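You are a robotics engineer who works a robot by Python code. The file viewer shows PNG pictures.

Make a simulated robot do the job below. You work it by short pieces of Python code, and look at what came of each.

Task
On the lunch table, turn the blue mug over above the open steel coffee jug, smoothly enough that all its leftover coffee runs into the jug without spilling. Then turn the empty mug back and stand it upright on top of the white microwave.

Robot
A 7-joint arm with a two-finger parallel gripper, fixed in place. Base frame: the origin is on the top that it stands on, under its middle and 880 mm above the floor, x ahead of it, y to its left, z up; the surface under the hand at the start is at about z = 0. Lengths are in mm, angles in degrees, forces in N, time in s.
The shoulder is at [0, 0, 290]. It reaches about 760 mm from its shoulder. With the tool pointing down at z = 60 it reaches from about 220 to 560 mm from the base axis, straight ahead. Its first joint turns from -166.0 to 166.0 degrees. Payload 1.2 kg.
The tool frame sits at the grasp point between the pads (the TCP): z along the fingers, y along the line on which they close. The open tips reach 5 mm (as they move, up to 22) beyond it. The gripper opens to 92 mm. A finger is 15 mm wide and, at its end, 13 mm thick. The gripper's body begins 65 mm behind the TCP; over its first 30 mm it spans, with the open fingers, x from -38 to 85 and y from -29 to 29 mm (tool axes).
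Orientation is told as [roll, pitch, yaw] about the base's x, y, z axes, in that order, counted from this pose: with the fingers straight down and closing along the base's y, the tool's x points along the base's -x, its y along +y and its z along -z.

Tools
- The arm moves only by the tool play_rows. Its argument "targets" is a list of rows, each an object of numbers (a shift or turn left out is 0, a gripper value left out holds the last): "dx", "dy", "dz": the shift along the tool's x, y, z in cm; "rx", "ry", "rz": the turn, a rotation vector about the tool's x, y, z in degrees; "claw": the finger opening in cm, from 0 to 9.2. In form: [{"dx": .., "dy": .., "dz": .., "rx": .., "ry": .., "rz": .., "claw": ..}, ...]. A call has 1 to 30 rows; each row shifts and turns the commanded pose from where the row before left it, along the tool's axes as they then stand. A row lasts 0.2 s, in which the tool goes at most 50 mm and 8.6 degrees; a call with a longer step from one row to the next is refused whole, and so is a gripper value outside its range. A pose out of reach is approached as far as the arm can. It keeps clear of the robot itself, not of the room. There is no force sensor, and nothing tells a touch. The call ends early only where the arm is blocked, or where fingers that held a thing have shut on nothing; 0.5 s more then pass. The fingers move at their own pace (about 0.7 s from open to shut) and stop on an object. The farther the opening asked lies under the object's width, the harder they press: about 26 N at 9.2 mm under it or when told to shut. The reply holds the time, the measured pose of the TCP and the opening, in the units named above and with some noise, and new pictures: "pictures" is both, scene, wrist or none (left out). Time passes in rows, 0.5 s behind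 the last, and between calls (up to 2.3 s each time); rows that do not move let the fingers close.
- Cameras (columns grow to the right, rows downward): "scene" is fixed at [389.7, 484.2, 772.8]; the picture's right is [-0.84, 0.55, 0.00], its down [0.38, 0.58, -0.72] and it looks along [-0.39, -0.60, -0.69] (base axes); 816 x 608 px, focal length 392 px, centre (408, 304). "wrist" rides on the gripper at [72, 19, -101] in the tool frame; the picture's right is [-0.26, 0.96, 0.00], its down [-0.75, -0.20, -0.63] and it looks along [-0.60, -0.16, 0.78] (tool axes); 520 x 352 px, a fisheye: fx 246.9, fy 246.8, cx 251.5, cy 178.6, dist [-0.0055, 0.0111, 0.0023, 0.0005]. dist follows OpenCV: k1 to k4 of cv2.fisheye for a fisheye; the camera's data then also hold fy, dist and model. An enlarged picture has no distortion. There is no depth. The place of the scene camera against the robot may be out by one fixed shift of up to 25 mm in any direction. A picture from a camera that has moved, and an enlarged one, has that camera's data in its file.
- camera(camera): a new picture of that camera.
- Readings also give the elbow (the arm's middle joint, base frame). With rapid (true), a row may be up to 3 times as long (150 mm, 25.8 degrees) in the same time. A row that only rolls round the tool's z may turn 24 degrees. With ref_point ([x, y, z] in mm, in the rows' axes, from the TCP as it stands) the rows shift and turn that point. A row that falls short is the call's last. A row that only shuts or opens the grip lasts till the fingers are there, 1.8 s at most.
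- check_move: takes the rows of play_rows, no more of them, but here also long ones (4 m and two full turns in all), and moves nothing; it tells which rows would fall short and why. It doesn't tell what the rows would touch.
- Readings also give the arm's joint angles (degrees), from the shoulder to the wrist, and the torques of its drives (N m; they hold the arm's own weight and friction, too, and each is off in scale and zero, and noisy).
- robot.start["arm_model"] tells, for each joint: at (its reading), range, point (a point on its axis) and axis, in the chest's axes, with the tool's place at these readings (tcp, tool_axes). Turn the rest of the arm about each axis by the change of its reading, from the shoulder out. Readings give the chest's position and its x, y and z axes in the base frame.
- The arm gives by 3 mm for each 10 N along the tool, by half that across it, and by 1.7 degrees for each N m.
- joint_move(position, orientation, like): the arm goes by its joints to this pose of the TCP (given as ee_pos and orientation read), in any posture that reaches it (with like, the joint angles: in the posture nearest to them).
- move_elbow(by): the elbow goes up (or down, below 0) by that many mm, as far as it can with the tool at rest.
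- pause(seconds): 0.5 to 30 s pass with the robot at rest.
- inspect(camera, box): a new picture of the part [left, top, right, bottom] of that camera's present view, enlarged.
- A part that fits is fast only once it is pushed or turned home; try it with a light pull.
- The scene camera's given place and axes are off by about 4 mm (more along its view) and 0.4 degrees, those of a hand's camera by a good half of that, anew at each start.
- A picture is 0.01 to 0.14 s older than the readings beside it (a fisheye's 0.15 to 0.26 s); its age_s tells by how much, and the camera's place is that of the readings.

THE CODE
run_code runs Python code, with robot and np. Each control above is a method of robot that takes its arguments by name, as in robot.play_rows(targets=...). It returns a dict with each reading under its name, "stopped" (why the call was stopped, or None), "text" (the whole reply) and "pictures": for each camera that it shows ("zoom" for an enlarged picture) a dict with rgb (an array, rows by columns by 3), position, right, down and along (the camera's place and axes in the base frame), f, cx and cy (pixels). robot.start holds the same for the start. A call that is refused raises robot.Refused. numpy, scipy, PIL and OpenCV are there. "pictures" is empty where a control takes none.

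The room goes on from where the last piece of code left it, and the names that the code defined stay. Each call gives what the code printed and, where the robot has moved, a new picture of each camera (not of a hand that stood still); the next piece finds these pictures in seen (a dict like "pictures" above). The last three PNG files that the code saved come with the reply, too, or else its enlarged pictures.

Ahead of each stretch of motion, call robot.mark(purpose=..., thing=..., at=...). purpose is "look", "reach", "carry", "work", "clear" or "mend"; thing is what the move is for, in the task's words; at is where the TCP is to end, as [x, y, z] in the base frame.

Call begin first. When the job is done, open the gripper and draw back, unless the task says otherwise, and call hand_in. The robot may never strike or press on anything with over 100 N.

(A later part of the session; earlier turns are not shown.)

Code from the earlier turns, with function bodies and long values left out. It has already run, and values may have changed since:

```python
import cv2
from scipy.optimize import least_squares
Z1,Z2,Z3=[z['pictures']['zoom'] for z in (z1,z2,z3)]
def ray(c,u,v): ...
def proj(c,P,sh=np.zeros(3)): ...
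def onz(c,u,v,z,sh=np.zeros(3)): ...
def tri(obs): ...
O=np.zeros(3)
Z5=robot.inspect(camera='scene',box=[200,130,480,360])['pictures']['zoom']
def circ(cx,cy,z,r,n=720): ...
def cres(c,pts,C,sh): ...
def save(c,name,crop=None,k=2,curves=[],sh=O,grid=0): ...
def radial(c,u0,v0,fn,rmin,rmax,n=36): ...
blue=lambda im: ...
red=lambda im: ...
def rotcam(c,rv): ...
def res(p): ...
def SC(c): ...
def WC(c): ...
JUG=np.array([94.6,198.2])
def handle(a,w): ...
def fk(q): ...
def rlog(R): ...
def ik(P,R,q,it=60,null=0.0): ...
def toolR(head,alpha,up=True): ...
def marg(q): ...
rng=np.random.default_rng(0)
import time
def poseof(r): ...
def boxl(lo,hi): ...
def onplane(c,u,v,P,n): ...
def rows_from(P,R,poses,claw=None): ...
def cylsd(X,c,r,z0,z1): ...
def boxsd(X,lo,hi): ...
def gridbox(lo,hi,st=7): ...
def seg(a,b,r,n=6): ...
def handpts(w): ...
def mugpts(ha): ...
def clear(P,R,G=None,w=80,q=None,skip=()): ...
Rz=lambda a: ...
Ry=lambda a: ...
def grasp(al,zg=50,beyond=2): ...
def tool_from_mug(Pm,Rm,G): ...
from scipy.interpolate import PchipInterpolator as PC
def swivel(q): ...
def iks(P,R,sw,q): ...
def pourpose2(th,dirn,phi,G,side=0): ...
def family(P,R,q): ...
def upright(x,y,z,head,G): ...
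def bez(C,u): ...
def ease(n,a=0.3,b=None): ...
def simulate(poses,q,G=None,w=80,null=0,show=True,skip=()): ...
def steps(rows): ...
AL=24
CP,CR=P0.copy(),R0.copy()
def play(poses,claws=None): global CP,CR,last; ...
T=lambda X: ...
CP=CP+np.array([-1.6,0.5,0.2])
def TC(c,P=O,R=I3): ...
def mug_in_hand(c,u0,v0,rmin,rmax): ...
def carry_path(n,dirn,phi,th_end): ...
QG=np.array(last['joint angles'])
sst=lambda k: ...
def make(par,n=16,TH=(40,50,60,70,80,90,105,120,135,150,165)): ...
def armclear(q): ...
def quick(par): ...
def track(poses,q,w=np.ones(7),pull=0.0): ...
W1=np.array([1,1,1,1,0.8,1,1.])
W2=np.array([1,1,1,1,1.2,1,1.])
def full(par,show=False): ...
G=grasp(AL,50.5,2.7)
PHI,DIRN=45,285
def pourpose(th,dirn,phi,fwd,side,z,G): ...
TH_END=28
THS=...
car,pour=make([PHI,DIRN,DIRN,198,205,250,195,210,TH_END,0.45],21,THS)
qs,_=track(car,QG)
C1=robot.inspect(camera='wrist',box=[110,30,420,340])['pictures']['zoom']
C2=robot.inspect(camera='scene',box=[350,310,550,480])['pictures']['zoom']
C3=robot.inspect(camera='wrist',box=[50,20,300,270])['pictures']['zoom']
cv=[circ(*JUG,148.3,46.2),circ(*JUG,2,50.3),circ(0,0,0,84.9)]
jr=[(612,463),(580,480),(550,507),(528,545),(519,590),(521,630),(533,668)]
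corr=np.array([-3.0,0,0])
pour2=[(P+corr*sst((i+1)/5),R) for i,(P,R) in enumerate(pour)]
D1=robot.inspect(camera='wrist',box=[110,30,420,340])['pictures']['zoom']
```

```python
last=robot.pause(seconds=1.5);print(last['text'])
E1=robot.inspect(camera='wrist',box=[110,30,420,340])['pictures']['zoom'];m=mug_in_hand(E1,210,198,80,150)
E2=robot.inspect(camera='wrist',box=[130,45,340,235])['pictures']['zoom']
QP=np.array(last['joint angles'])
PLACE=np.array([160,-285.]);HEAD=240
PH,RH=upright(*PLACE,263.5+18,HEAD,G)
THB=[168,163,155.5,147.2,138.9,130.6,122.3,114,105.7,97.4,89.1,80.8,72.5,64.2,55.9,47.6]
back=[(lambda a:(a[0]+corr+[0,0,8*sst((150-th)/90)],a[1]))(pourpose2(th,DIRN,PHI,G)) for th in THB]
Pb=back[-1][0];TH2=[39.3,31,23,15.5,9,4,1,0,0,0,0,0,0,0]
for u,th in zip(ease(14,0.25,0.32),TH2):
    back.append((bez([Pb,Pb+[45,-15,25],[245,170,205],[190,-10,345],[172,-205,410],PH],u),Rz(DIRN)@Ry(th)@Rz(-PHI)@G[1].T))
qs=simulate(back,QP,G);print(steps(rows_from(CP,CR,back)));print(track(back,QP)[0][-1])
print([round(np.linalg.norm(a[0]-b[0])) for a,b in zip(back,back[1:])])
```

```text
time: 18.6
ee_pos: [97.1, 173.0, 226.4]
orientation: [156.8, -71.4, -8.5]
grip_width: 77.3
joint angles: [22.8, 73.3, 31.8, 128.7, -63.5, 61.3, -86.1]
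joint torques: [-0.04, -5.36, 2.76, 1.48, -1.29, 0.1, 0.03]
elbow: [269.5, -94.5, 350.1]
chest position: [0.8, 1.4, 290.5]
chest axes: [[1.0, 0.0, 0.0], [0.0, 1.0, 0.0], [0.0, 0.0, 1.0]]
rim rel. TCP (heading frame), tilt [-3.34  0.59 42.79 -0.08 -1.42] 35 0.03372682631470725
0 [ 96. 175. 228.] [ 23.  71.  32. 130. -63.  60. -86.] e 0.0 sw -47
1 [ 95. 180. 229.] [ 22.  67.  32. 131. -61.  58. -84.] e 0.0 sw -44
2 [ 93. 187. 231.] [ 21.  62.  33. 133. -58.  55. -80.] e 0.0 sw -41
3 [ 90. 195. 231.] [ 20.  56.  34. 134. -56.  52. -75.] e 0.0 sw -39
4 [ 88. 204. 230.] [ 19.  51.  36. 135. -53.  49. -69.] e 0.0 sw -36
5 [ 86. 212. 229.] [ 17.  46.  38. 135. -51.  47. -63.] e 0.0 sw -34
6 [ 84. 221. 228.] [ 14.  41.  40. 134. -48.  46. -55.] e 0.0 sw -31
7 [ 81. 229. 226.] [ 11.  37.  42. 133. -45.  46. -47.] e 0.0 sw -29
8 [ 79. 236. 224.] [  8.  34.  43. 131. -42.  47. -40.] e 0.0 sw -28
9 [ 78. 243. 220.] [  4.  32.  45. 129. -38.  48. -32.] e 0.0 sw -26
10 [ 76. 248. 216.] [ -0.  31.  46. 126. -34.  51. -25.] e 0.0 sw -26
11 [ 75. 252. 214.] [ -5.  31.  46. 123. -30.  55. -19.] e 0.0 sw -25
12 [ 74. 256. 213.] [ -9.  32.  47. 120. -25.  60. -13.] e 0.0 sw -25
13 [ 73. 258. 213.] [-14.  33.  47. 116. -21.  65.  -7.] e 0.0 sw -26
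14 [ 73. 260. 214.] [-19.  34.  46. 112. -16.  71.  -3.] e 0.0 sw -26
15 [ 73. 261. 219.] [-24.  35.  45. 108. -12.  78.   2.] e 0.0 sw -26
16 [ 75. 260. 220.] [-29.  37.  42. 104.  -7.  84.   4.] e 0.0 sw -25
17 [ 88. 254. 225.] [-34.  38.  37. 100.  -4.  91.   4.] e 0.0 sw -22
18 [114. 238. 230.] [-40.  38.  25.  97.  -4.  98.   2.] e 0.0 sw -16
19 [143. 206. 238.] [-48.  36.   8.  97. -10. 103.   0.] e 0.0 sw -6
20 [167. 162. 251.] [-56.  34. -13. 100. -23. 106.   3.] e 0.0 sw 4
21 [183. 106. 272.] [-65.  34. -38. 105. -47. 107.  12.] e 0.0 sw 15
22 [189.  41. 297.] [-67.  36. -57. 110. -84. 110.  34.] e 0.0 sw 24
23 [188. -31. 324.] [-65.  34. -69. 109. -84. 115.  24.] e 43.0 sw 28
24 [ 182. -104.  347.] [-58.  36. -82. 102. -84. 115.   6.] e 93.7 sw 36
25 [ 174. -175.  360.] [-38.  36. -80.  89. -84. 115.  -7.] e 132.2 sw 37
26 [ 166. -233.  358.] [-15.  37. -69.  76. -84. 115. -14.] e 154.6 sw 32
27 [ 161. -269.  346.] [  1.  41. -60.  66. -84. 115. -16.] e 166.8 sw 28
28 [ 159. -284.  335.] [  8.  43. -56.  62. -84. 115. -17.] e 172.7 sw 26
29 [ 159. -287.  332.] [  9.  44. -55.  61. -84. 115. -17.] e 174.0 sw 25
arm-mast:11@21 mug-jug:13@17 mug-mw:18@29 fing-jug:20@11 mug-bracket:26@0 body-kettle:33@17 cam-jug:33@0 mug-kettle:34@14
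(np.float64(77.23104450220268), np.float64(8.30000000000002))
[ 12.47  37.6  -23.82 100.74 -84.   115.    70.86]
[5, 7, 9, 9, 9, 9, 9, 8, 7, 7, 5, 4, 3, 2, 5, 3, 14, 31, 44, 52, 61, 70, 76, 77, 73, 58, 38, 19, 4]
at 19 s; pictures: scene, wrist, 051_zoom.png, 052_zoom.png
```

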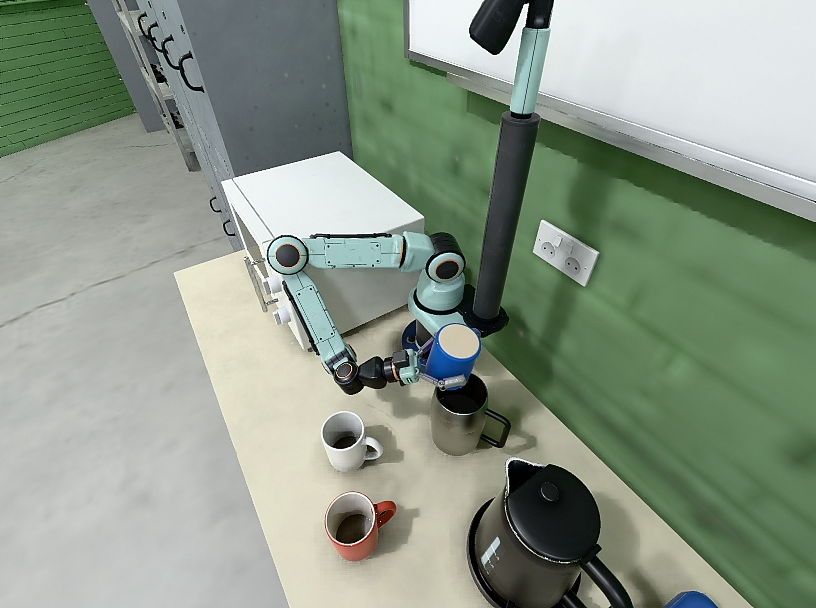

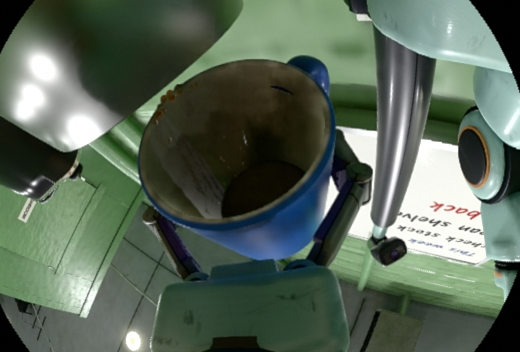

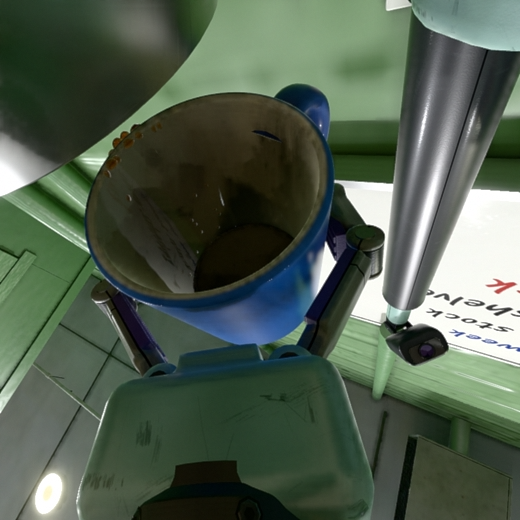

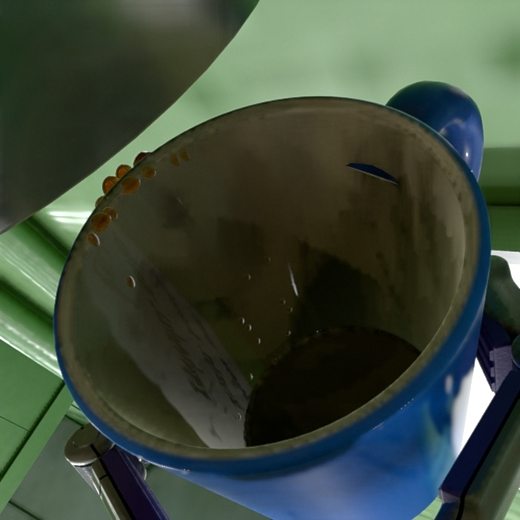

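```python
THB=[168.5,164,156.8,148.5,140.2,131.9,123.6,115.3,107,98.7,90.4,82.1,73.8,65.5,57.2,48.9,40.6,32.3,24,16,9,4,1,0]
def make_back(par,n=23):
    ex,ey,x1,y1,z1,x2,y2,z2,h1,h2,h3,he,px,py=par
    a=[]
    for th in THB:
        P,R=pourpose2(th,DIRN,PHI,G);P=P+corr+[0,0,6*sst((150-th)/90)]+np.array([ex,ey,0])*np.clip((75-th)/75,0,1)**1.6
        a.append((P,R))
    PH,RH=upright(px,py,263.5+18,he,G);b=[]
    for u in ease(n,0.2,0.25):
        b.append((bez([a[-1][0],[x1,y1,z1],[x2,y2,z2],[px+20,-30,380],[px+10,py+70,385],PH],u),toolR(bez([240,h1,h2,h3,he,he],u),AL)))
    return a,b
def score_back(par):
    a,b=make_back(par,16);qs,me=track(a[2::3]+b,QP)
    if me>1e-3:return -99,None
    mm=min(map(marg,qs));dq=np.abs(np.diff(qs[7:],axis=0)).max()
    if mm<5:return -50+mm,None
    worst={}
    for i,((P,R),q) in enumerate(zip(b,qs[8:])):
        for k,v in clear(P,R,G,q=q).items():
            if k==('mug','jug') or (k==('mug','mw') and i>12):v+=20
            if v<worst.get(k,(999,))[0]:worst[k]=(v,i)
    ww=sorted(worst.items(),key=lambda a:a[1][0])[:3]
    return min(mm*3.5,ww[0][1][0])-dq*0.3,[round(mm),round(dq),qs[-1].round(0),' '.join(f'{a}-{b}:{v:.0f}@{i}' for (a,b),(v,i) in ww)]
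t0=time.time();RES=[];U=rng.uniform
while time.time()-t0<50:
    par=[U(0,80),U(-50,0),U(150,280),U(100,220),U(190,240),U(140,300),U(-80,80),U(150,280),U(220,260),U(210,290),U(220,280),U(235,275),U(130,195),U(-310,-255)]
    RES.append((*score_back(par),par))
RES.sort(key=lambda a:-a[0]);print(len(RES),sum(r[0]>0 for r in RES))
for r in RES[:12]:print(round(r[0]),np.round(r[2]),r[1])
```

```text
1394 1
1 [  35.  -21.  216.  163.  192.  295.  -44.  174.  225.  253.  223.  238.  179. -276.] [6, 26, array([ -24.,   93., -130.,  120.,  -56.,   35.,  -93.]), 'arm-mast:9@5 body-kettle:12@0 mug-mw:26@9']
-1 [  48.  -29.  231.  127.  220.  296.  -67.  156.  224.  259.  226.  257.  193. -265.] [6, 27, array([ -32.,   92., -133.,  132.,  -54.,   19., -110.]), 'arm-mast:7@5 body-kettle:20@0 mug-mw:24@9']
-2 [  60.  -45.  257.  166.  197.  240.    2.  183.  253.  221.  225.  242.  147. -281.] [5, 26, array([ -23.,   94., -133.,  130.,  -54.,   27., -104.]), 'arm-mast:6@6 body-kettle:29@0 mug-mw:30@9']
-4 [   6.   -6.  197.  120.  201.  196.  -50.  201.  240.  212.  225.  252.  194. -277.] [6, 25, array([ -29.,   91., -130.,  128.,  -52.,   23., -105.]), 'arm-mast:3@5 body-kettle:8@0 arm-kettle:25@1']
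-6 [   0.  -33.  250.  171.  191.  246.  -21.  184.  248.  233.  230.  246.  171. -269.] [7, 23, array([ -28.,   93., -132.,  129.,  -53.,   27., -104.]), 'arm-mast:1@5 body-kettle:12@0 arm-kettle:23@1']
-7 [  36.  -39.  239.  198.  192.  152.   39.  163.  225.  211.  238.  257.  187. -264.] [6, 34, array([ -31.,   92., -133.,  133.,  -54.,   20., -111.]), 'arm-mast:4@7 body-kettle:19@0 mug-jug:28@2']
-7 [   6.  -31.  191.  164.  221.  218.  -30.  155.  234.  214.  226.  249.  138. -278.] [8, 25, array([ -29.,   87., -130.,  137.,  -45.,   21., -114.]), 'arm-mast:0@6 body-kettle:13@0 mug-mw:25@9']
-8 [   2.  -44.  153.  104.  218.  260.   52.  184.  220.  223.  242.  238.  162. -291.] [11, 24, array([ -24.,   89., -126.,  123.,  -48.,   33.,  -98.]), 'arm-mast:-0@6 body-kettle:20@0 mug-bracket:23@2']
-8 [  68.  -46.  249.  149.  207.  266.  -77.  187.  244.  253.  222.  257.  187. -274.] [6, 26, array([ -30.,   91., -132.,  133.,  -52.,   18., -112.]), 'arm-mast:-0@4 mug-mw:25@9 body-kettle:34@0']
-9 [  20.  -31.  235.  121.  204.  196.   63.  158.  252.  215.  230.  239.  154. -292.] [8, 26, array([ -22.,   91., -128.,  125.,  -50.,   30., -100.]), 'arm-mast:-1@6 body-kettle:14@0 arm-kettle:28@0']
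-10 [  28.  -42.  213.  129.  226.  187.   31.  196.  245.  230.  222.  252.  191. -274.] [7, 24, array([ -27.,   94., -133.,  128.,  -56.,   23., -104.]), 'arm-mast:-3@5 body-kettle:21@0 arm-kettle:30@0']
-11 [   7.  -40.  198.  134.  214.  159.   47.  172.  241.  214.  230.  246.  192. -300.] [11, 24, array([ -24.,   89., -125.,  121.,  -49.,   27.,  -99.]), 'arm-mast:-4@6 body-kettle:17@0 mug-mw:28@9']
at 19 s; pictures: none, as the robot has not moved
```

```python
def back_geo(par,n=16):
    x1,y1,z1,x2,y2,z2,x3,y3,z3,h1,h2,he,t1,t2,f1,f2,px,py=par
    TS=50
    a=[]
    for th in np.linspace(170,TS,n//2+1)[1:]:
        P,R=pourpose2(th,DIRN,PHI,G);k=np.clip((100-th)/50,0,1)**2
        a.append((P+corr+[0,0,6*sst((150-th)/90)]+k*np.array([16,-8,12]),R))
    PH,RH=upright(px,py,263.5+18,he,G);b=[]
    for u in np.linspace(0,1,n+1)[1:]:
        P=bez([a[-1][0],[x1,y1,z1],[x2,y2,z2],[x3,y3,z3],[px+12,py+70,375],PH],u)
        h=bez([240,240,h1,h2,he,he],u);th=bez([TS,t1,t2,0,0,0],u);ph=bez([PHI,f1,f2,f2,f2,f2],u)
        b.append((P,Rz(h+ph)@Ry(th)@Rz(-ph)@G[1].T))
    return a,b
def score_geo(par):
    a,b=back_geo(par);qs,me=track(a+b,QP)
    if me>1e-3:return -199,None
    mm=min(map(marg,qs));d=np.diff(qs[len(a)-1:],axis=0);L=np.sqrt((d**2).sum()*len(d))
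    worst={}
    for i,((P,R),q) in enumerate(zip(b,qs[len(a):])):
        for k,v in clear(P,R,G,q=q).items():
            if k[1]=='jug':v+=15
            if k==('body','kettle'):v+=10
            if k==('mug','mw'):v+=25 if i>12 else 5
            if v<worst.get(k,(999,))[0]:worst[k]=(v,i)
    ww=sorted(worst.items(),key=lambda a:a[1][0])[:3]
    return min(mm*2.5,ww[0][1][0],42)-L*0.08-0.12*(par[12]+par[13]),[round(mm),round(L),qs[-1].round(0),round(swivel(qs[-1])),' '.join(f'{a}-{b}:{v:.0f}@{i}' for (a,b),(v,i) in ww)]
lo=np.array([130,170,235,150,40,230,150,-80,330,200,215,235,15,10,0,-40,130,-320.]);hi=np.array([200,235,280,260,140,320,230,-10,400,260,280,275,45,60,45,45,185,-275.])
t0=time.time();RES=[]
while time.time()-t0<55:
    if len(RES)<150:par=U(lo,hi)
    else:par=np.clip(RES[rng.integers(6)][2]+rng.normal(size=len(lo))*(hi-lo)*0.12,lo,hi)
    RES.append((*score_geo(par),par));RES.sort(key=lambda a:-a[0])
print(len(RES),sum(r[0]>-50 for r in RES))
for r in RES[:8]:print(round(r[0]),np.round(r[2]),r[1])
a,b=back_geo(RES[0][2]);qs=simulate(a+b,QP,G);print([round(np.degrees(np.arccos(min(1,(R@G[1])[2,2])))) for P,R in a+b])
```

```text
1091 892
-11 [ 179.  185.  235.  260.   42.  230.  221.  -74.  344.  224.  232.  245.   31.   40.   16.  -21.  170. -298.] [8, 271, array([ -28.,   23.,  -59.,  125.,   53.,   25., -124.]), 25, 'arm-mast:20@6 mug-mw:20@10 mug-jug:33@0']
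-11 [ 166.  170.  235.  260.   41.  230.  230.  -80.  344.  207.  253.  256.   31.   31.    1.  -15.  170. -302.] [9, 285, array([ -33.,   14.,  -61.,  132.,   53.,   13., -128.]), 16, 'arm-mast:19@6 mug-mw:20@10 mug-jug:33@0']
-11 [ 181.  179.  235.  243.   45.  230.  230.  -72.  350.  204.  219.  241.   36.   35.    6.  -17.  181. -301.] [10, 299, array([ -27.,   30.,  -63.,  120.,   48.,   31., -123.]), 32, 'arm-mast:21@7 mug-mw:22@10 mug-jug:34@0']
-11 [ 172.  189.  235.  260.   40.  230.  230.  -70.  330.  211.  224.  239.   24.   44.    7.  -39.  169. -286.] [12, 268, array([ -31.,   28.,  -63.,  122.,   51.,   33., -122.]), 31, 'arm-mast:18@6 mug-mw:18@10 mug-jug:33@0']
-11 [ 161.  170.  235.  226.   40.  231.  230.  -58.  337.  200.  261.  248.   28.   30.    0.  -17.  173. -306.] [7, 283, array([ -26.,   21.,  -58.,  126.,   52.,   21., -126.]), 23, 'mug-mw:18@10 arm-mast:18@6 mug-jug:33@0']
-11 [ 176.  180.  235.  260.   40.  239.  230.  -69.  343.  211.  232.  238.   35.   35.   15.  -21.  175. -298.] [9, 286, array([ -26.,   30.,  -61.,  119.,   50.,   33., -123.]), 31, 'arm-mast:20@7 mug-mw:21@10 mug-jug:34@0']
-12 [ 165.  174.  235.  230.   40.  230.  221.  -68.  342.  211.  252.  240.   27.   33.    5.   -8.  177. -305.] [9, 279, array([ -24.,   28.,  -58.,  120.,   51.,   30., -124.]), 29, 'arm-mast:18@6 mug-mw:19@10 mug-jug:33@0']
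-12 [ 150.  170.  235.  260.   42.  230.  196.  -79.  342.  200.  238.  249.   27.   31.    5.  -20.  167. -300.] [9, 289, array([ -32.,   20.,  -63.,  129.,   51.,   20., -125.]), 23, 'arm-mast:19@7 mug-mw:20@10 mug-jug:33@0']
0 [ 93. 187. 231.] [ 21.  62.  33. 133. -58.  55. -80.] e 0.0 sw -41
1 [ 88. 203. 230.] [ 19.  51.  36. 135. -54.  50. -70.] e 0.0 sw -36
2 [ 84. 218. 228.] [ 15.  42.  39. 135. -49.  46. -58.] e 0.0 sw -32
3 [ 80. 233. 224.] [ 10.  36.  42. 132. -44.  46. -44.] e 0.0 sw -28
4 [ 77. 244. 218.] [  3.  32.  45. 128. -37.  49. -30.] e 0.0 sw -26
5 [ 78. 252. 214.] [ -5.  31.  46. 123. -30.  56. -18.] e 0.0 sw -25
6 [ 81. 254. 216.] [-12.  32.  46. 116. -22.  66.  -8.] e 0.0 sw -25
7 [ 89. 253. 228.] [-20.  34.  45. 108. -15.  79.   0.] e 0.0 sw -25
8 [116. 229. 230.] [-22.  27.  37. 110. -10.  79.  -5.] e 0.0 sw -17
9 [142. 201. 232.] [-26.  21.  27. 112.  -3.  80. -11.] e 0.0 sw -10
10 [164. 169. 237.] [-32.  17.  16. 114.   7.  80. -21.] e 0.0 sw -4
11 [183. 134. 244.] [-40.  16.   4. 115.  21.  81. -34.] e 0.0 sw 0
12 [197.  98. 253.] [-48.  16.  -8. 115.  37.  81. -50.] e 0.0 sw 5
13 [207.  60. 265.] [-55.  18. -20. 115.  53.  81. -69.] e 0.0 sw 11
14 [213.  21. 278.] [-59.  21. -31. 115.  64.  79. -86.] e 0.0 sw 17
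15 [215. -18. 292.] [-60.  24. -40. 115.  71.  76. -99.] e 0.0 sw 22
16 [214. -58. 307.] [ -59.   25.  -46.  116.   74.   71. -109.] e 0.0 sw 25
17 [209. -97. 321.] [ -56.   25.  -50.  117.   74.   65. -116.] e 0.0 sw 26
18 [ 203. -136.  333.] [ -54.   24.  -54.  119.   73.   58. -120.] e 0.0 sw 26
19 [ 196. -175.  342.] [ -50.   23.  -56.  121.   71.   50. -123.] e 0.0 sw 25
20 [ 188. -211.  347.] [ -46.   21.  -59.  123.   67.   43. -124.] e 0.0 sw 24
21 [ 181. -245.  347.] [ -41.   21.  -60.  124.   63.   36. -125.] e 0.0 sw 24
22 [ 174. -275.  343.] [ -36.   22.  -61.  125.   58.   30. -125.] e 0.0 sw 24
23 [ 169. -301.  332.] [ -29.   24.  -61.  125.   51.   25. -124.] e 0.0 sw 26
mug-mw:15@18 mug-jug:18@8 arm-mast:19@15 fing-jug:20@5 mug-bracket:35@0 mug-kettle:36@6 cam-jug:46@0 body-kettle:52@7
[155, 140, 125, 110, 95, 80, 65, 50, 45, 41, 38, 35, 31, 27, 23, 19, 14, 10, 7, 4, 2, 1, 0, 0]
at 19 s; pictures: none, as the robot has not moved
```

```python
PLACE=np.array([165,-295.]);HEAD=245;TS=50
PH,RH=upright(*PLACE,263.5+18,HEAD,G)
def apose(th):
    P,R=pourpose2(th,DIRN,PHI,G);return P+corr+[0,0,10*sst((140-th)/80)],R
def bpose(u):
    P=bez([apose(TS)[0],[170,195,232],[255,48,235],[222,-55,385],[PLACE[0]+12,PLACE[1]+70,385],PH],u)
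    h=bez([240,240,220,232,HEAD,HEAD],u);th=bez([TS,35,40,0,0,0],u);ph=bez([PHI,14,-18,-18,-18,-18],u)
    return P,Rz(h+ph)@Ry(th)@Rz(-ph)@G[1].T
dth=np.array([2,5.5]+[8.4]*11+[7.8,6.3,4.2,1.8]);dth*=120/dth.sum();ths=np.r_[170-np.cumsum(dth),np.full(30-len(dth),TS)]
uu=np.linspace(0,1,200);L=np.r_[0,np.cumsum(np.linalg.norm(np.diff([bpose(u)[0] for u in uu],axis=0),axis=1))];print(L[-1])
us=np.r_[np.zeros(12),np.interp(ease(18,0.27,0.24)*L[-1],L,uu)]
b0=bpose(0);back=[]
for th,u in zip(ths,us):
    A_,B_=apose(th),bpose(u);back.append((A_[0]+B_[0]-b0[0],B_[1]@b0[1].T@A_[1]))
qs=simulate(back,QP,G);rows=rows_from(CP,CR,back);print(steps(rows))
print([round(np.linalg.norm([r['rx'],r['ry'],r['rz']]),1) for r in rows]);print([round(10*np.linalg.norm([r['dx'],r['dy'],r['dz']])) for r in rows])
print([round(clear(P,R,G)['mug','mw']) for P,R in back[20:]])
for w in(W1,np.ones(7),W2):
    qq,me=track(back,QP,w);print(min(map(marg,qq)),qq[-1].round(0))
print(robot.check_move(targets=rows)['text'])
```

```text
634.9229182980525
0 [ 96. 175. 228.] [ 23.  71.  32. 130. -63.  60. -86.] e 0.0 sw -47
1 [ 94. 180. 229.] [ 22.  67.  32. 131. -61.  58. -84.] e 0.0 sw -44
2 [ 92. 188. 231.] [ 21.  61.  33. 133. -58.  55. -79.] e 0.0 sw -41
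3 [ 90. 197. 231.] [ 20.  55.  35. 134. -55.  51. -74.] e 0.0 sw -38
4 [ 88. 206. 230.] [ 18.  50.  36. 135. -53.  49. -68.] e 0.0 sw -35
5 [ 85. 214. 229.] [ 16.  45.  38. 135. -50.  47. -61.] e 0.0 sw -33
6 [ 83. 223. 227.] [ 14.  40.  40. 134. -47.  46. -54.] e 0.0 sw -31
7 [ 81. 231. 225.] [ 11.  36.  42. 133. -45.  46. -46.] e 0.0 sw -29
8 [ 79. 238. 223.] [  7.  34.  44. 131. -41.  47. -38.] e 0.0 sw -27
9 [ 77. 244. 220.] [  3.  32.  45. 128. -38.  49. -30.] e 0.0 sw -26
10 [ 76. 249. 216.] [ -1.  31.  46. 125. -33.  52. -23.] e 0.0 sw -25
11 [ 75. 254. 215.] [ -6.  31.  47. 122. -29.  56. -17.] e 0.0 sw -25
12 [ 76. 255. 215.] [-10.  31.  47. 119. -24.  62. -11.] e 0.0 sw -25
13 [ 87. 249. 217.] [-14.  29.  45. 116. -18.  67.  -7.] e 0.0 sw -23
14 [108. 231. 221.] [-17.  25.  41. 115. -11.  72.  -7.] e 0.0 sw -18
15 [134. 203. 228.] [-21.  20.  34. 115.  -2.  76. -11.] e 0.0 sw -12
16 [160. 168. 238.] [-26.  16.  24. 116.  11.  79. -20.] e 0.0 sw -6
17 [181. 129. 250.] [-34.  14.  12. 116.  28.  81. -36.] e 0.0 sw -1
18 [196.  89. 266.] [-44.  15.  -3. 114.  50.  82. -59.] e 0.0 sw 5
19 [205.  48. 283.] [-54.  19. -20. 112.  71.  82. -86.] e 0.0 sw 12
20 [210.   6. 301.] [ -57.   23.  -33.  111.   83.   80. -107.] e 0.0 sw 20
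21 [210. -36. 319.] [ -61.   26.  -46.  112.   84.   76. -118.] e 0.0 sw 26
22 [207. -78. 335.] [ -59.   25.  -51.  114.   84.   69. -124.] e 0.0 sw 27
23 [ 201. -121.  348.] [ -56.   23.  -54.  116.   81.   61. -127.] e 0.0 sw 26
24 [ 193. -165.  357.] [ -52.   21.  -56.  119.   78.   52. -128.] e 0.0 sw 24
25 [ 183. -210.  359.] [ -48.   19.  -58.  123.   72.   42. -128.] e 0.0 sw 22
26 [ 174. -251.  353.] [ -41.   18.  -60.  125.   65.   34. -127.] e 0.0 sw 21
27 [ 167. -280.  342.] [ -35.   20.  -60.  126.   58.   28. -126.] e 0.0 sw 22
28 [ 164. -295.  334.] [ -30.   22.  -60.  127.   54.   25. -124.] e 0.0 sw 24
29 [ 164. -297.  332.] [ -30.   22.  -60.  127.   53.   24. -124.] e 0.1 sw 24
mug-jug:11@14 mug-mw:18@29 arm-mast:18@21 fing-jug:21@11 mug-bracket:26@0 cam-jug:33@0 mug-kettle:37@12 arm-mugs:41@0
(np.float64(45.55221895863766), np.float64(11.256779749179724))
[np.float64(2.0), np.float64(5.5), np.float64(8.4), np.float64(8.4), np.float64(8.4), np.float64(8.4), np.float64(8.4), np.float64(8.4), np.float64(8.4), np.float64(8.4), np.float64(8.4), np.float64(8.4), np.float64(8.8), np.float64(10.1), np.float64(11.1), np.float64(11.3), np.float64(9.7), np.float64(7.1), np.float64(6.1), np.float64(5.4), np.float64(5.1), np.float64(5.0), np.float64(4.9), np.float64(4.7), np.float64(4.2), np.float64(3.5), np.float64(2.4), np.float64(1.1), np.float64(0.2), np.float64(0.0)]
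[2, 5, 8, 9, 9, 9, 9, 9, 8, 7, 6, 5, 2, 13, 27, 39, 45, 46, 46, 46, 46, 46, 46, 46, 46, 46, 43, 32, 17, 3]
[142, 105, 63, 34, 40, 43, 38, 28, 19, 18]
6.377796578500011 [ -32.   24.  -64.  127.   51.   25. -124.]
0.0 [ -29.   22.  -59.  127.   54.   24. -124.]
0.0 [ -30.   22.  -61.  127.   53.   24. -124.]
every row is in reach
at 19 s; pictures: scene, wrist
```

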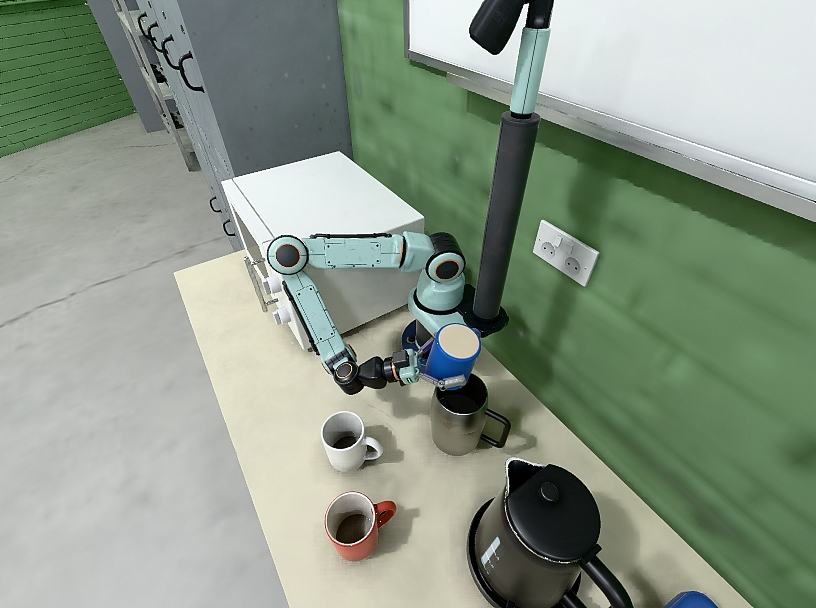

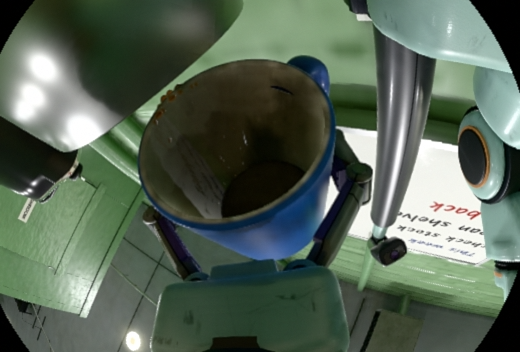

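```python
TS=34
dth=np.array([2,5.5]+[8.4]*14+[6.5,3.8,1.2]);dth*=(170-TS)/dth.sum();print(dth.max())
turn=[apose(th) for th in 170-np.cumsum(dth)];QT=track(turn,QP)[0][-1];print(QT,turn[-1][0])
def carry2(par,n=20):
    x1,y1,z1,x2,y2,z2,x3,y3,z3,h1,h2,he,t1,t2,f1,f2,px,py=par
    PH,RH=upright(px,py,263.5+18,he,G);C=[turn[-1][0],[x1,y1,z1],[x2,y2,z2],[x3,y3,z3],[px+12,py+70,385],PH]
    uu=np.linspace(0,1,40);L=np.r_[0,np.cumsum(np.linalg.norm(np.diff(bez(C,uu[:,None]),axis=0),axis=1))];b=[]
    for u in np.interp(ease(n,0.22,0.25)*L[-1],L,uu):
        h=bez([240,240,h1,h2,he,he],u);th=bez([TS,t1,t2,0,0,0],u);ph=bez([PHI,f1,f2,f2,f2,f2],u)
        b.append((bez(C,u),Rz(h+ph)@Ry(th)@Rz(-ph)@G[1].T))
    return b
def score2(par):
    b=carry2(par);qs,me=track(b,QT)
    if me>1e-3:return -199,None
    st=steps(rows_from(*turn[-1],b));mm=min(map(marg,qs));d=np.diff([QT]+qs,axis=0);L=np.sqrt((d**2).sum()*len(d));worst={}
    for i,((P,R),q) in enumerate(zip(b,qs)):
        for k,v in clear(P,R,G,q=q).items():
            if k[1]=='jug' or k[1]=='mast':v+=12
            if k==('mug','mw') and i>16:v+=25
            if v<worst.get(k,(999,))[0]:worst[k]=(v,i)
    ww=sorted(worst.items(),key=lambda a:a[1][0])[:4]
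    return min(mm*3,ww[0][1][0],35)-L*0.05-3*max(0,st[0]-49)-10*max(0,st[1]-8.3),[round(mm),round(L),round(np.abs(d).max()),np.round(st,1),qs[-1].round(0),' '.join(f'{a}-{b}:{v:.0f}@{i}' for (a,b),(v,i) in ww)]
lo=np.array([130,150,228,150,20,180,150,-80,330,190,200,235,20,10,-20,-50,140,-315.]);hi=np.array([220,235,280,290,140,300,260,-10,410,260,280,265,45,65,45,45,180,-280.])
t0=time.time();RES=[];par=np.array([172,185,235,260,42,220,228,-65,365,212,230,243,36,48,5,-20,170,-298.]);RES.append((*score2(par),par))
while time.time()-t0<55:
    par=np.clip(RES[rng.integers(min(4,len(RES)))][2]+rng.normal(size=len(lo))*(hi-lo)*0.08,lo,hi)
    RES.append((*score2(par),par));RES.sort(key=lambda a:-a[0])
for r in RES[:4]:print(round(r[0]),np.round(r[2]),r[1])
PAR2=RES[0][2];car2=carry2(PAR2);qs=simulate(car2,QT,G);print([round(np.degrees(np.arccos(min(1,(R@G[1])[2,2])))) for P,R in car2])
simulate(turn,QP,G,show=False)
print(robot.check_move(targets=rows_from(CP,CR,turn[::2]+car2))['text'])
```

```text
8.363103953147876
[-30.8   37.73  43.2  101.07  -5.71  89.16   8.09] [ 73.08 259.93 232.94]
17 [ 163.  171.  238.  278.   72.  203.  260.  -69.  385.  228.  224.  243.   30.   65.   12.   -9.  176. -296.] [11, 307, 19, array([40.5,  5.4]), array([ -30.,   27.,  -63.,  123.,   49.,   29., -123.]), 'mug-mw:32@12 arm-mast:32@10 mug-jug:33@1 body-kettle:39@0']
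17 [ 172.  163.  232.  290.   77.  209.  260.  -80.  383.  227.  244.  240.   32.   64.    8.   -6.  179. -296.] [12, 297, 19, array([40.8,  5.2]), array([ -27.,   29.,  -61.,  120.,   50.,   32., -123.]), 'mug-mw:32@13 arm-mast:32@10 mug-jug:32@2 body-kettle:39@0']
17 [ 184.  163.  237.  289.   73.  194.  251.  -80.  388.  230.  238.  235.   31.   65.    7.  -17.  180. -295.] [10, 289, 17, array([40.8,  5.8]), array([ -24.,   32.,  -59.,  116.,   52.,   37., -123.]), 'mug-mw:31@13 arm-mast:33@10 mug-jug:33@3 body-kettle:39@0']
17 [ 173.  160.  230.  290.   77.  218.  260.  -80.  385.  225.  239.  243.   33.   65.   -2.    2.  180. -294.] [11, 307, 21, array([40.7,  5.7]), array([ -29.,   28.,  -61.,  122.,   50.,   29., -123.]), 'mug-jug:32@2 mug-mw:33@13 arm-mast:33@10 body-kettle:40@0']
0 [ 75. 258. 233.] [-31.  37.  43. 101.  -6.  89.   8.] e 0.0 sw -25
1 [ 86. 247. 233.] [-31.  34.  39. 103.  -6.  88.   6.] e 0.0 sw -22
2 [106. 228. 234.] [-31.  29.  32. 107.  -6.  86.   1.] e 0.0 sw -16
3 [132. 201. 234.] [-34.  22.  21. 111.  -5.  84.  -7.] e 0.0 sw -9
4 [158. 170. 237.] [-38.  18.  10. 114.   1.  81. -17.] e 0.0 sw -3
5 [181. 138. 243.] [-42.  14.  -1. 116.  11.  80. -28.] e 0.0 sw 1
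6 [201. 104. 253.] [-46.  13. -10. 116.  23.  80. -42.] e 0.0 sw 4
7 [216.  68. 266.] [-51.  14. -20. 115.  38.  80. -59.] e 0.0 sw 8
8 [225.  32. 281.] [-56.  17. -31. 113.  53.  80. -78.] e 0.0 sw 13
9 [231.  -5. 297.] [-60.  21. -42. 111.  64.  80. -97.] e 0.0 sw 20
10 [232. -42. 313.] [ -60.   26.  -52.  109.   69.   78. -111.] e 0.0 sw 28
11 [229. -79. 329.] [ -59.   29.  -59.  109.   71.   74. -121.] e 0.0 sw 33
12 [ 223. -117.  342.] [ -57.   30.  -63.  110.   70.   68. -126.] e 0.0 sw 35
13 [ 215. -156.  352.] [ -54.   30.  -65.  113.   68.   61. -128.] e 0.0 sw 35
14 [ 205. -194.  357.] [ -50.   28.  -66.  116.   64.   52. -128.] e 0.0 sw 33
15 [ 193. -232.  356.] [ -45.   27.  -67.  119.   60.   43. -127.] e 0.0 sw 31
16 [ 184. -264.  349.] [ -40.   26.  -67.  122.   55.   36. -126.] e 0.0 sw 30
17 [ 178. -286.  340.] [ -35.   27.  -66.  123.   51.   31. -124.] e 0.0 sw 30
18 [ 176. -296.  333.] [ -32.   28.  -65.  123.   48.   29. -123.] e 0.0 sw 31
19 [ 175. -298.  332.] [ -31.   28.  -65.  123.   48.   29. -123.] e 0.0 sw 31
mug-mw:18@19 arm-mast:19@10 mug-jug:21@1 body-kettle:39@0 mug-kettle:40@0 fing-jug:51@0 fing-mw:57@19 mug-bracket:61@4
[34, 34, 34, 35, 37, 37, 36, 34, 31, 27, 22, 17, 12, 8, 4, 1, 0, 0, 0, 0]
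fing-jug:21@11 mug-jug:23@5 mug-bracket:26@0 cam-jug:33@0 mug-kettle:34@14 body-kettle:38@18 arm-mast:41@18 arm-mugs:41@0
every row is in reach
at 19 s; pictures: scene, wrist
```

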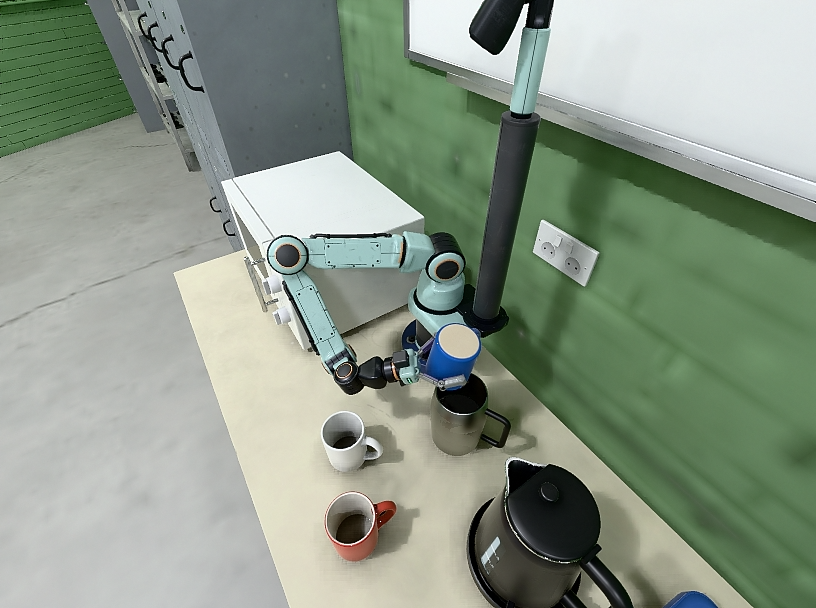

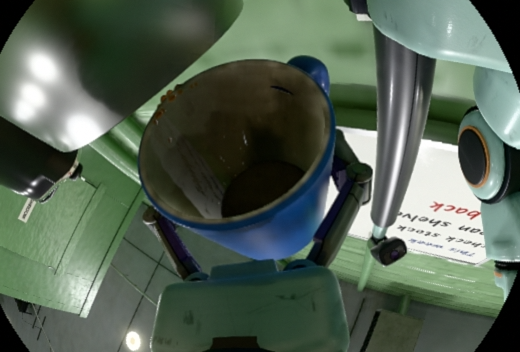

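```python
robot.mark(purpose='work',thing='empty blue mug, turned back above the jug',at=[float(a) for a in turn[-1][0]])
r=play(turn)
if r and r['stopped'] is None and np.abs(np.array(r['joint angles'])-QT).max()<5 and r['grip_width']>74:
    robot.mark(purpose='carry',thing='blue mug, to the top of the white microwave',at=[float(a) for a in car2[-1][0]-[0,0,18]])
    play(car2)
F1=robot.inspect(camera='wrist',box=[110,30,420,340])['pictures']['zoom'];m=mug_in_hand(F1,210,198,80,150)
F2=robot.inspect(camera='scene',box=[230,140,390,260])['pictures']['zoom']
F3=robot.inspect(camera='scene',box=[400,355,536,465])['pictures']['zoom']
```

```text
time: 22.9
ee_pos: [72.9, 260.0, 232.6]
orientation: [29.7, 36.4, 84.2]
grip_width: 77.3
joint angles: [-30.6, 37.7, 43.1, 101.0, -6.5, 89.1, 8.5]
joint torques: [-0.07, -6.08, 2.27, -2.9, -0.37, 0.8, 0.03]
elbow: [156.0, 115.8, 505.1]
joints allow a turn about the tool's z of: [230.0, -240.0]
chest position: [0.8, 1.4, 290.5]
chest axes: [[1.0, 0.0, 0.0], [0.0, 1.0, 0.0], [0.0, 0.0, 1.0]]
stopped None err [-0.18  0.07 -0.34] [0.24 0.12 0.09] swivel -26.00108480115233
time: 27.3
ee_pos: [175.9, -297.7, 331.2]
orientation: [0.5, 65.7, 63.4]
grip_width: 77.3
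joint angles: [-31.0, 28.5, -65.1, 123.0, 47.3, 29.1, -122.7]
joint torques: [0.32, -3.31, -2.43, -3.05, 1.39, -0.69, -0.03]
elbow: [141.8, 52.7, 536.5]
joints allow a turn about the tool's z of: [290.0, -50.0]
chest position: [0.8, 1.4, 290.5]
chest axes: [[1.0, 0.0, 0.0], [0.0, 1.0, 0.0], [0.0, 0.0, 1.0]]
stopped None err [ 0.75  0.35 -0.8 ] [ 0.36  0.05 -0.13] swivel 30.929320267438836
rim rel. TCP (heading frame), tilt [-2.62  0.79 41.31 -0.02 -0.26] 39 0.026635790904809758
at 27 s; pictures: scene, wrist, 062_zoom.png, 063_zoom.png, 064_zoom.png
```

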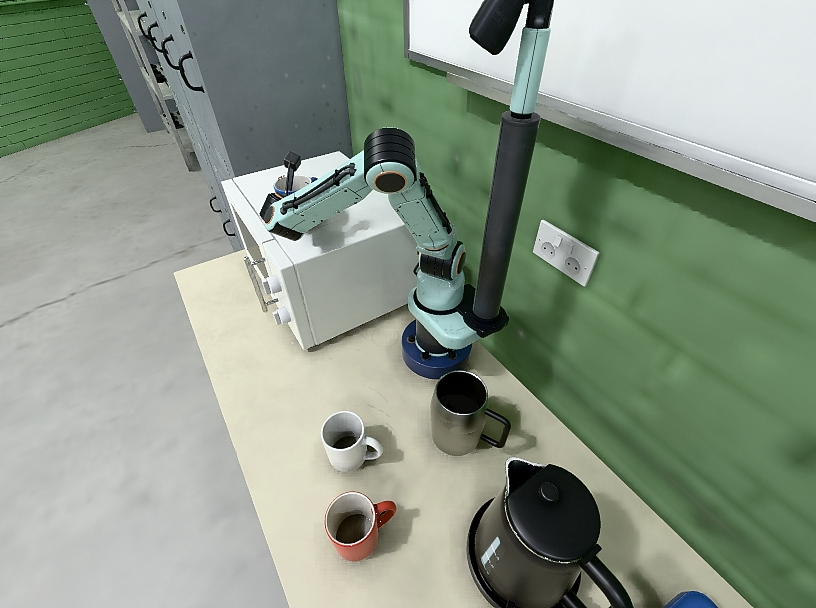

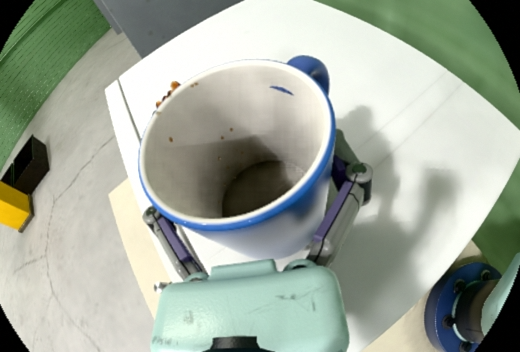

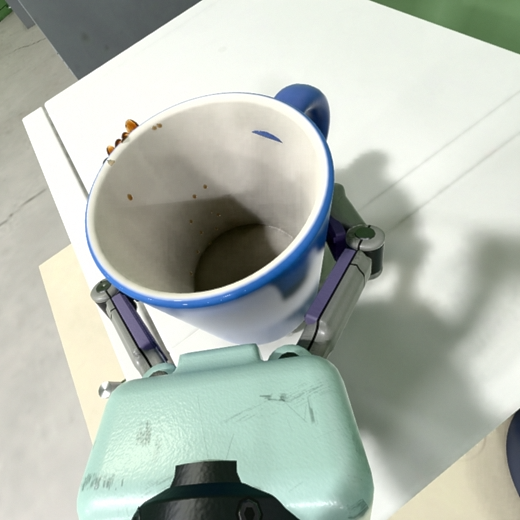

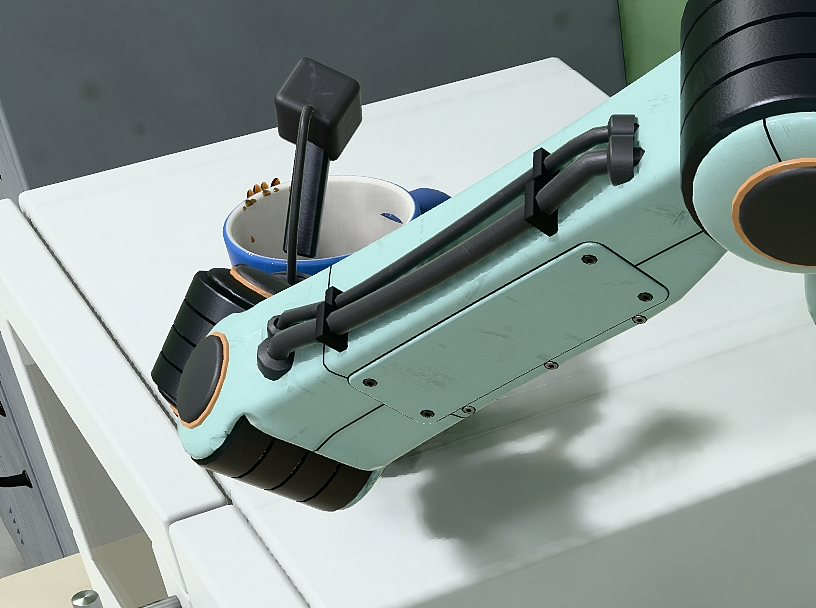

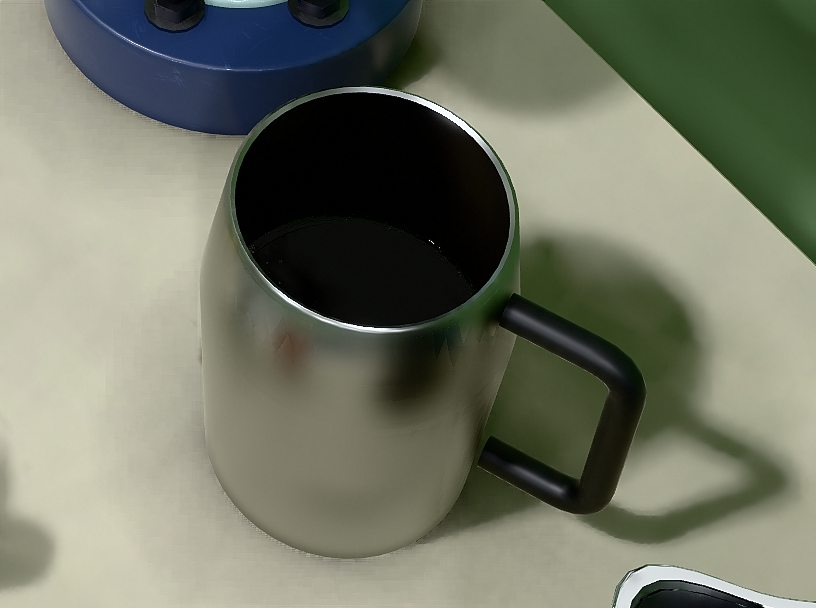

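```python
Pm,Rm=poseof(last)
for cc in(F1,TC(F1,Pm,Rm),TC(F1,CP,CR)):
    print(cc['position'])
    print([tri([(SC(Z5),*a,O),(cc,*b,O)]) for a,b in[((95,137),(23,120)),((125,129),(43,105)),((160,339),(104,390))]])
    print([onz(cc,u,v,263.5) for u,v in[(385,519),(519,399),(23,120),(72,245),(120,360),(372,0),(519,53)]])
F4=robot.inspect(camera='wrist',box=[130,215,230,315])['pictures']['zoom']
F5=robot.inspect(camera='scene',box=[270,230,450,365])['pictures']['zoom']
print(onz(SC(Z1),510,203,0),onz(SC(Z1),510,203,10),onplane(SC(Z1),510,203,np.array([0,-171,0.]),np.array([0,1.,0])))
```

```text
[ 185.9 -233.7  435.4]
[(array([ 273.24, -630.66,  260.76]), [np.float64(1.9035053984307684), np.float64(1.9035053984309804)]), (array([ 243.36, -625.71,  264.07]), [np.float64(1.2340404340941682), np.float64(1.2340404340942657)]), (array([ 312.27, -316.2 ,  217.58]), [np.float64(0.03298263847134896), np.float64(0.03298263847138386)])]
[array([ 191.43, -178.37,  263.5 ]), array([ 112.63, -180.35,  263.5 ]), array([ 270.99, -619.84,  263.5 ]), array([ 271.46, -413.2 ,  263.5 ]), array([ 270.01, -308.47,  263.5 ]), array([ -78.27, -455.51,  263.5 ]), array([ -78.19, -318.91,  263.5 ])]
[ 187.72 -233.64  438.45]
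[(array([ 274.14, -622.71,  265.3 ]), [np.float64(0.9455418756183869), np.float64(0.9455418756184614)]), (array([ 244.61, -616.74,  269.05]), [np.float64(0.2786982247602935), np.float64(0.2786982247603903)]), (array([ 313.41, -314.92,  219.63]), [np.float64(1.3468002229609555), np.float64(1.3468002229608247)])]
[array([ 193.35, -176.9 ,  263.5 ]), array([ 113.11, -179.05,  263.5 ]), array([ 274.58, -624.41,  263.5 ]), array([ 274.97, -415.48,  263.5 ]), array([ 273.45, -309.19,  263.5 ]), array([ -79.82, -458.66,  263.5 ]), array([ -80.39, -320.24,  263.5 ])]
[ 186.73 -233.29  438.86]
[(array([ 274.21, -622.89,  266.8 ]), [np.float64(0.4997651852207314), np.float64(0.49976518522068314)]), (array([ 244.67, -616.88,  270.54]), [np.float64(1.1472970273844971), np.float64(1.1472970273843408)]), (array([ 313.47, -316.08,  219.08]), [np.float64(1.5918722378350008), np.float64(1.5918722378349732)])]
[array([ 192.38, -177.62,  263.5 ]), array([ 112.15, -179.96,  263.5 ]), array([ 276.13, -631.62,  263.5 ]), array([ 275.36, -417.73,  263.5 ]), array([ 273.25, -310.16,  263.5 ]), array([ -82.61, -462.1 ,  263.5 ]), array([ -82.16, -321.96,  263.5 ])]
[ 241.56 -183.24   -0.  ] [ 243.56 -174.34   10.  ] [ 244.31 -171.     13.75]
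at 27 s; pictures: 066_zoom.png, 067_zoom.png
```

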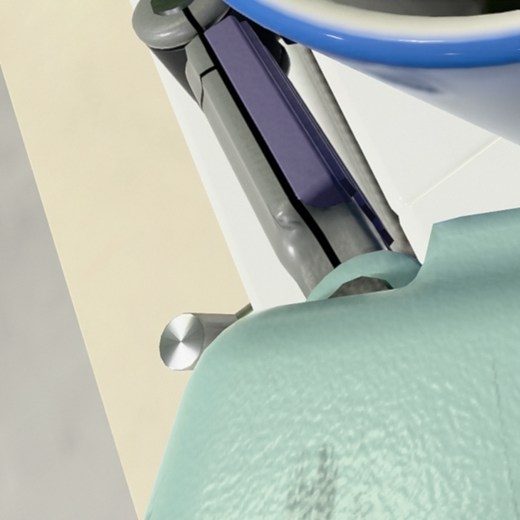

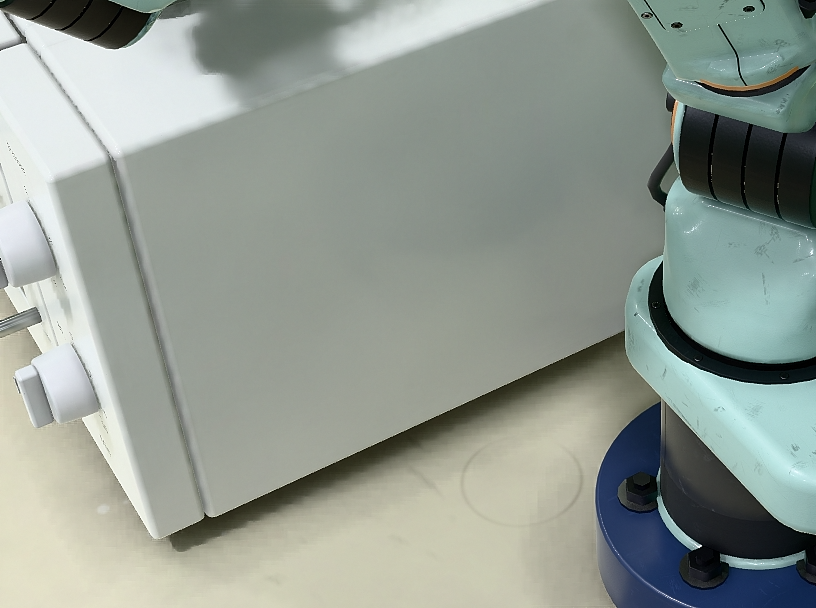

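```python
tq0=np.array(last['joint torques']);Ph=CP.copy()
robot.mark(purpose='carry',thing='blue mug, set on top of the white microwave',at=[float(a) for a in Ph-[0,0,20.5]])
play([(Ph-[0,0,d],CR) for d in(4,10.5,15.5,18.5,20.5)])
print(np.array(last['joint torques'])-tq0)
H1=robot.inspect(camera='wrist',box=[110,30,420,340])['pictures']['zoom'];m=mug_in_hand(H1,210,198,80,150)
H2=robot.inspect(camera='scene',box=[230,140,390,260])['pictures']['zoom']
def shift(a,b,box):
    x0,y0,x1,y1=box;t_=a['rgb'][y0:y1,x0:x1];r=cv2.matchTemplate(b['rgb'],t_,cv2.TM_CCOEFF_NORMED);_,v,_,l=cv2.minMaxLoc(r);return l[0]-x0,l[1]-y0,v
print('rim',shift(F2,H2,(222,195,275,262)),'cam',shift(F2,H2,(280,65,355,135)))
print('expected',proj(SC(F2),Ph+[0,0,41.3-20.5])-proj(SC(F2),Ph+[0,0,41.3]))
```

```text
time: 28.6
ee_pos: [176.4, -298.6, 318.0]
orientation: [-0.9, 66.2, 62.1]
grip_width: 77.3
joint angles: [-29.1, 30.3, -62.9, 124.5, 45.7, 27.5, -118.8]
joint torques: [-0.07, -2.47, 1.5, 0.68, -2.61, 1.0, 0.06]
elbow: [150.0, 51.6, 534.4]
joints allow a turn about the tool's z of: [290.0, -60.0]
chest position: [0.8, 1.4, 290.5]
chest axes: [[1.0, 0.0, 0.0001], [0.0, 1.0, -0.0002], [-0.0001, 0.0002, 1.0]]
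stopped None err [ 1.25 -0.55  6.5 ] [-0.35 -0.23 -0.15] swivel 31.73949305025687
[-0.39  0.84  3.93  3.73 -4.    1.69  0.09]
rim rel. TCP (heading frame), tilt [-2.69  0.87 44.15 -0.14 -0.03] 39 0.02172184599585521
rim (3, 23, 0.9231574535369873) cam (8, 39, 0.6909095048904419)
expected [[10.26 45.64]]
at 29 s; pictures: scene, wrist, 070_zoom.png, 071_zoom.png
```

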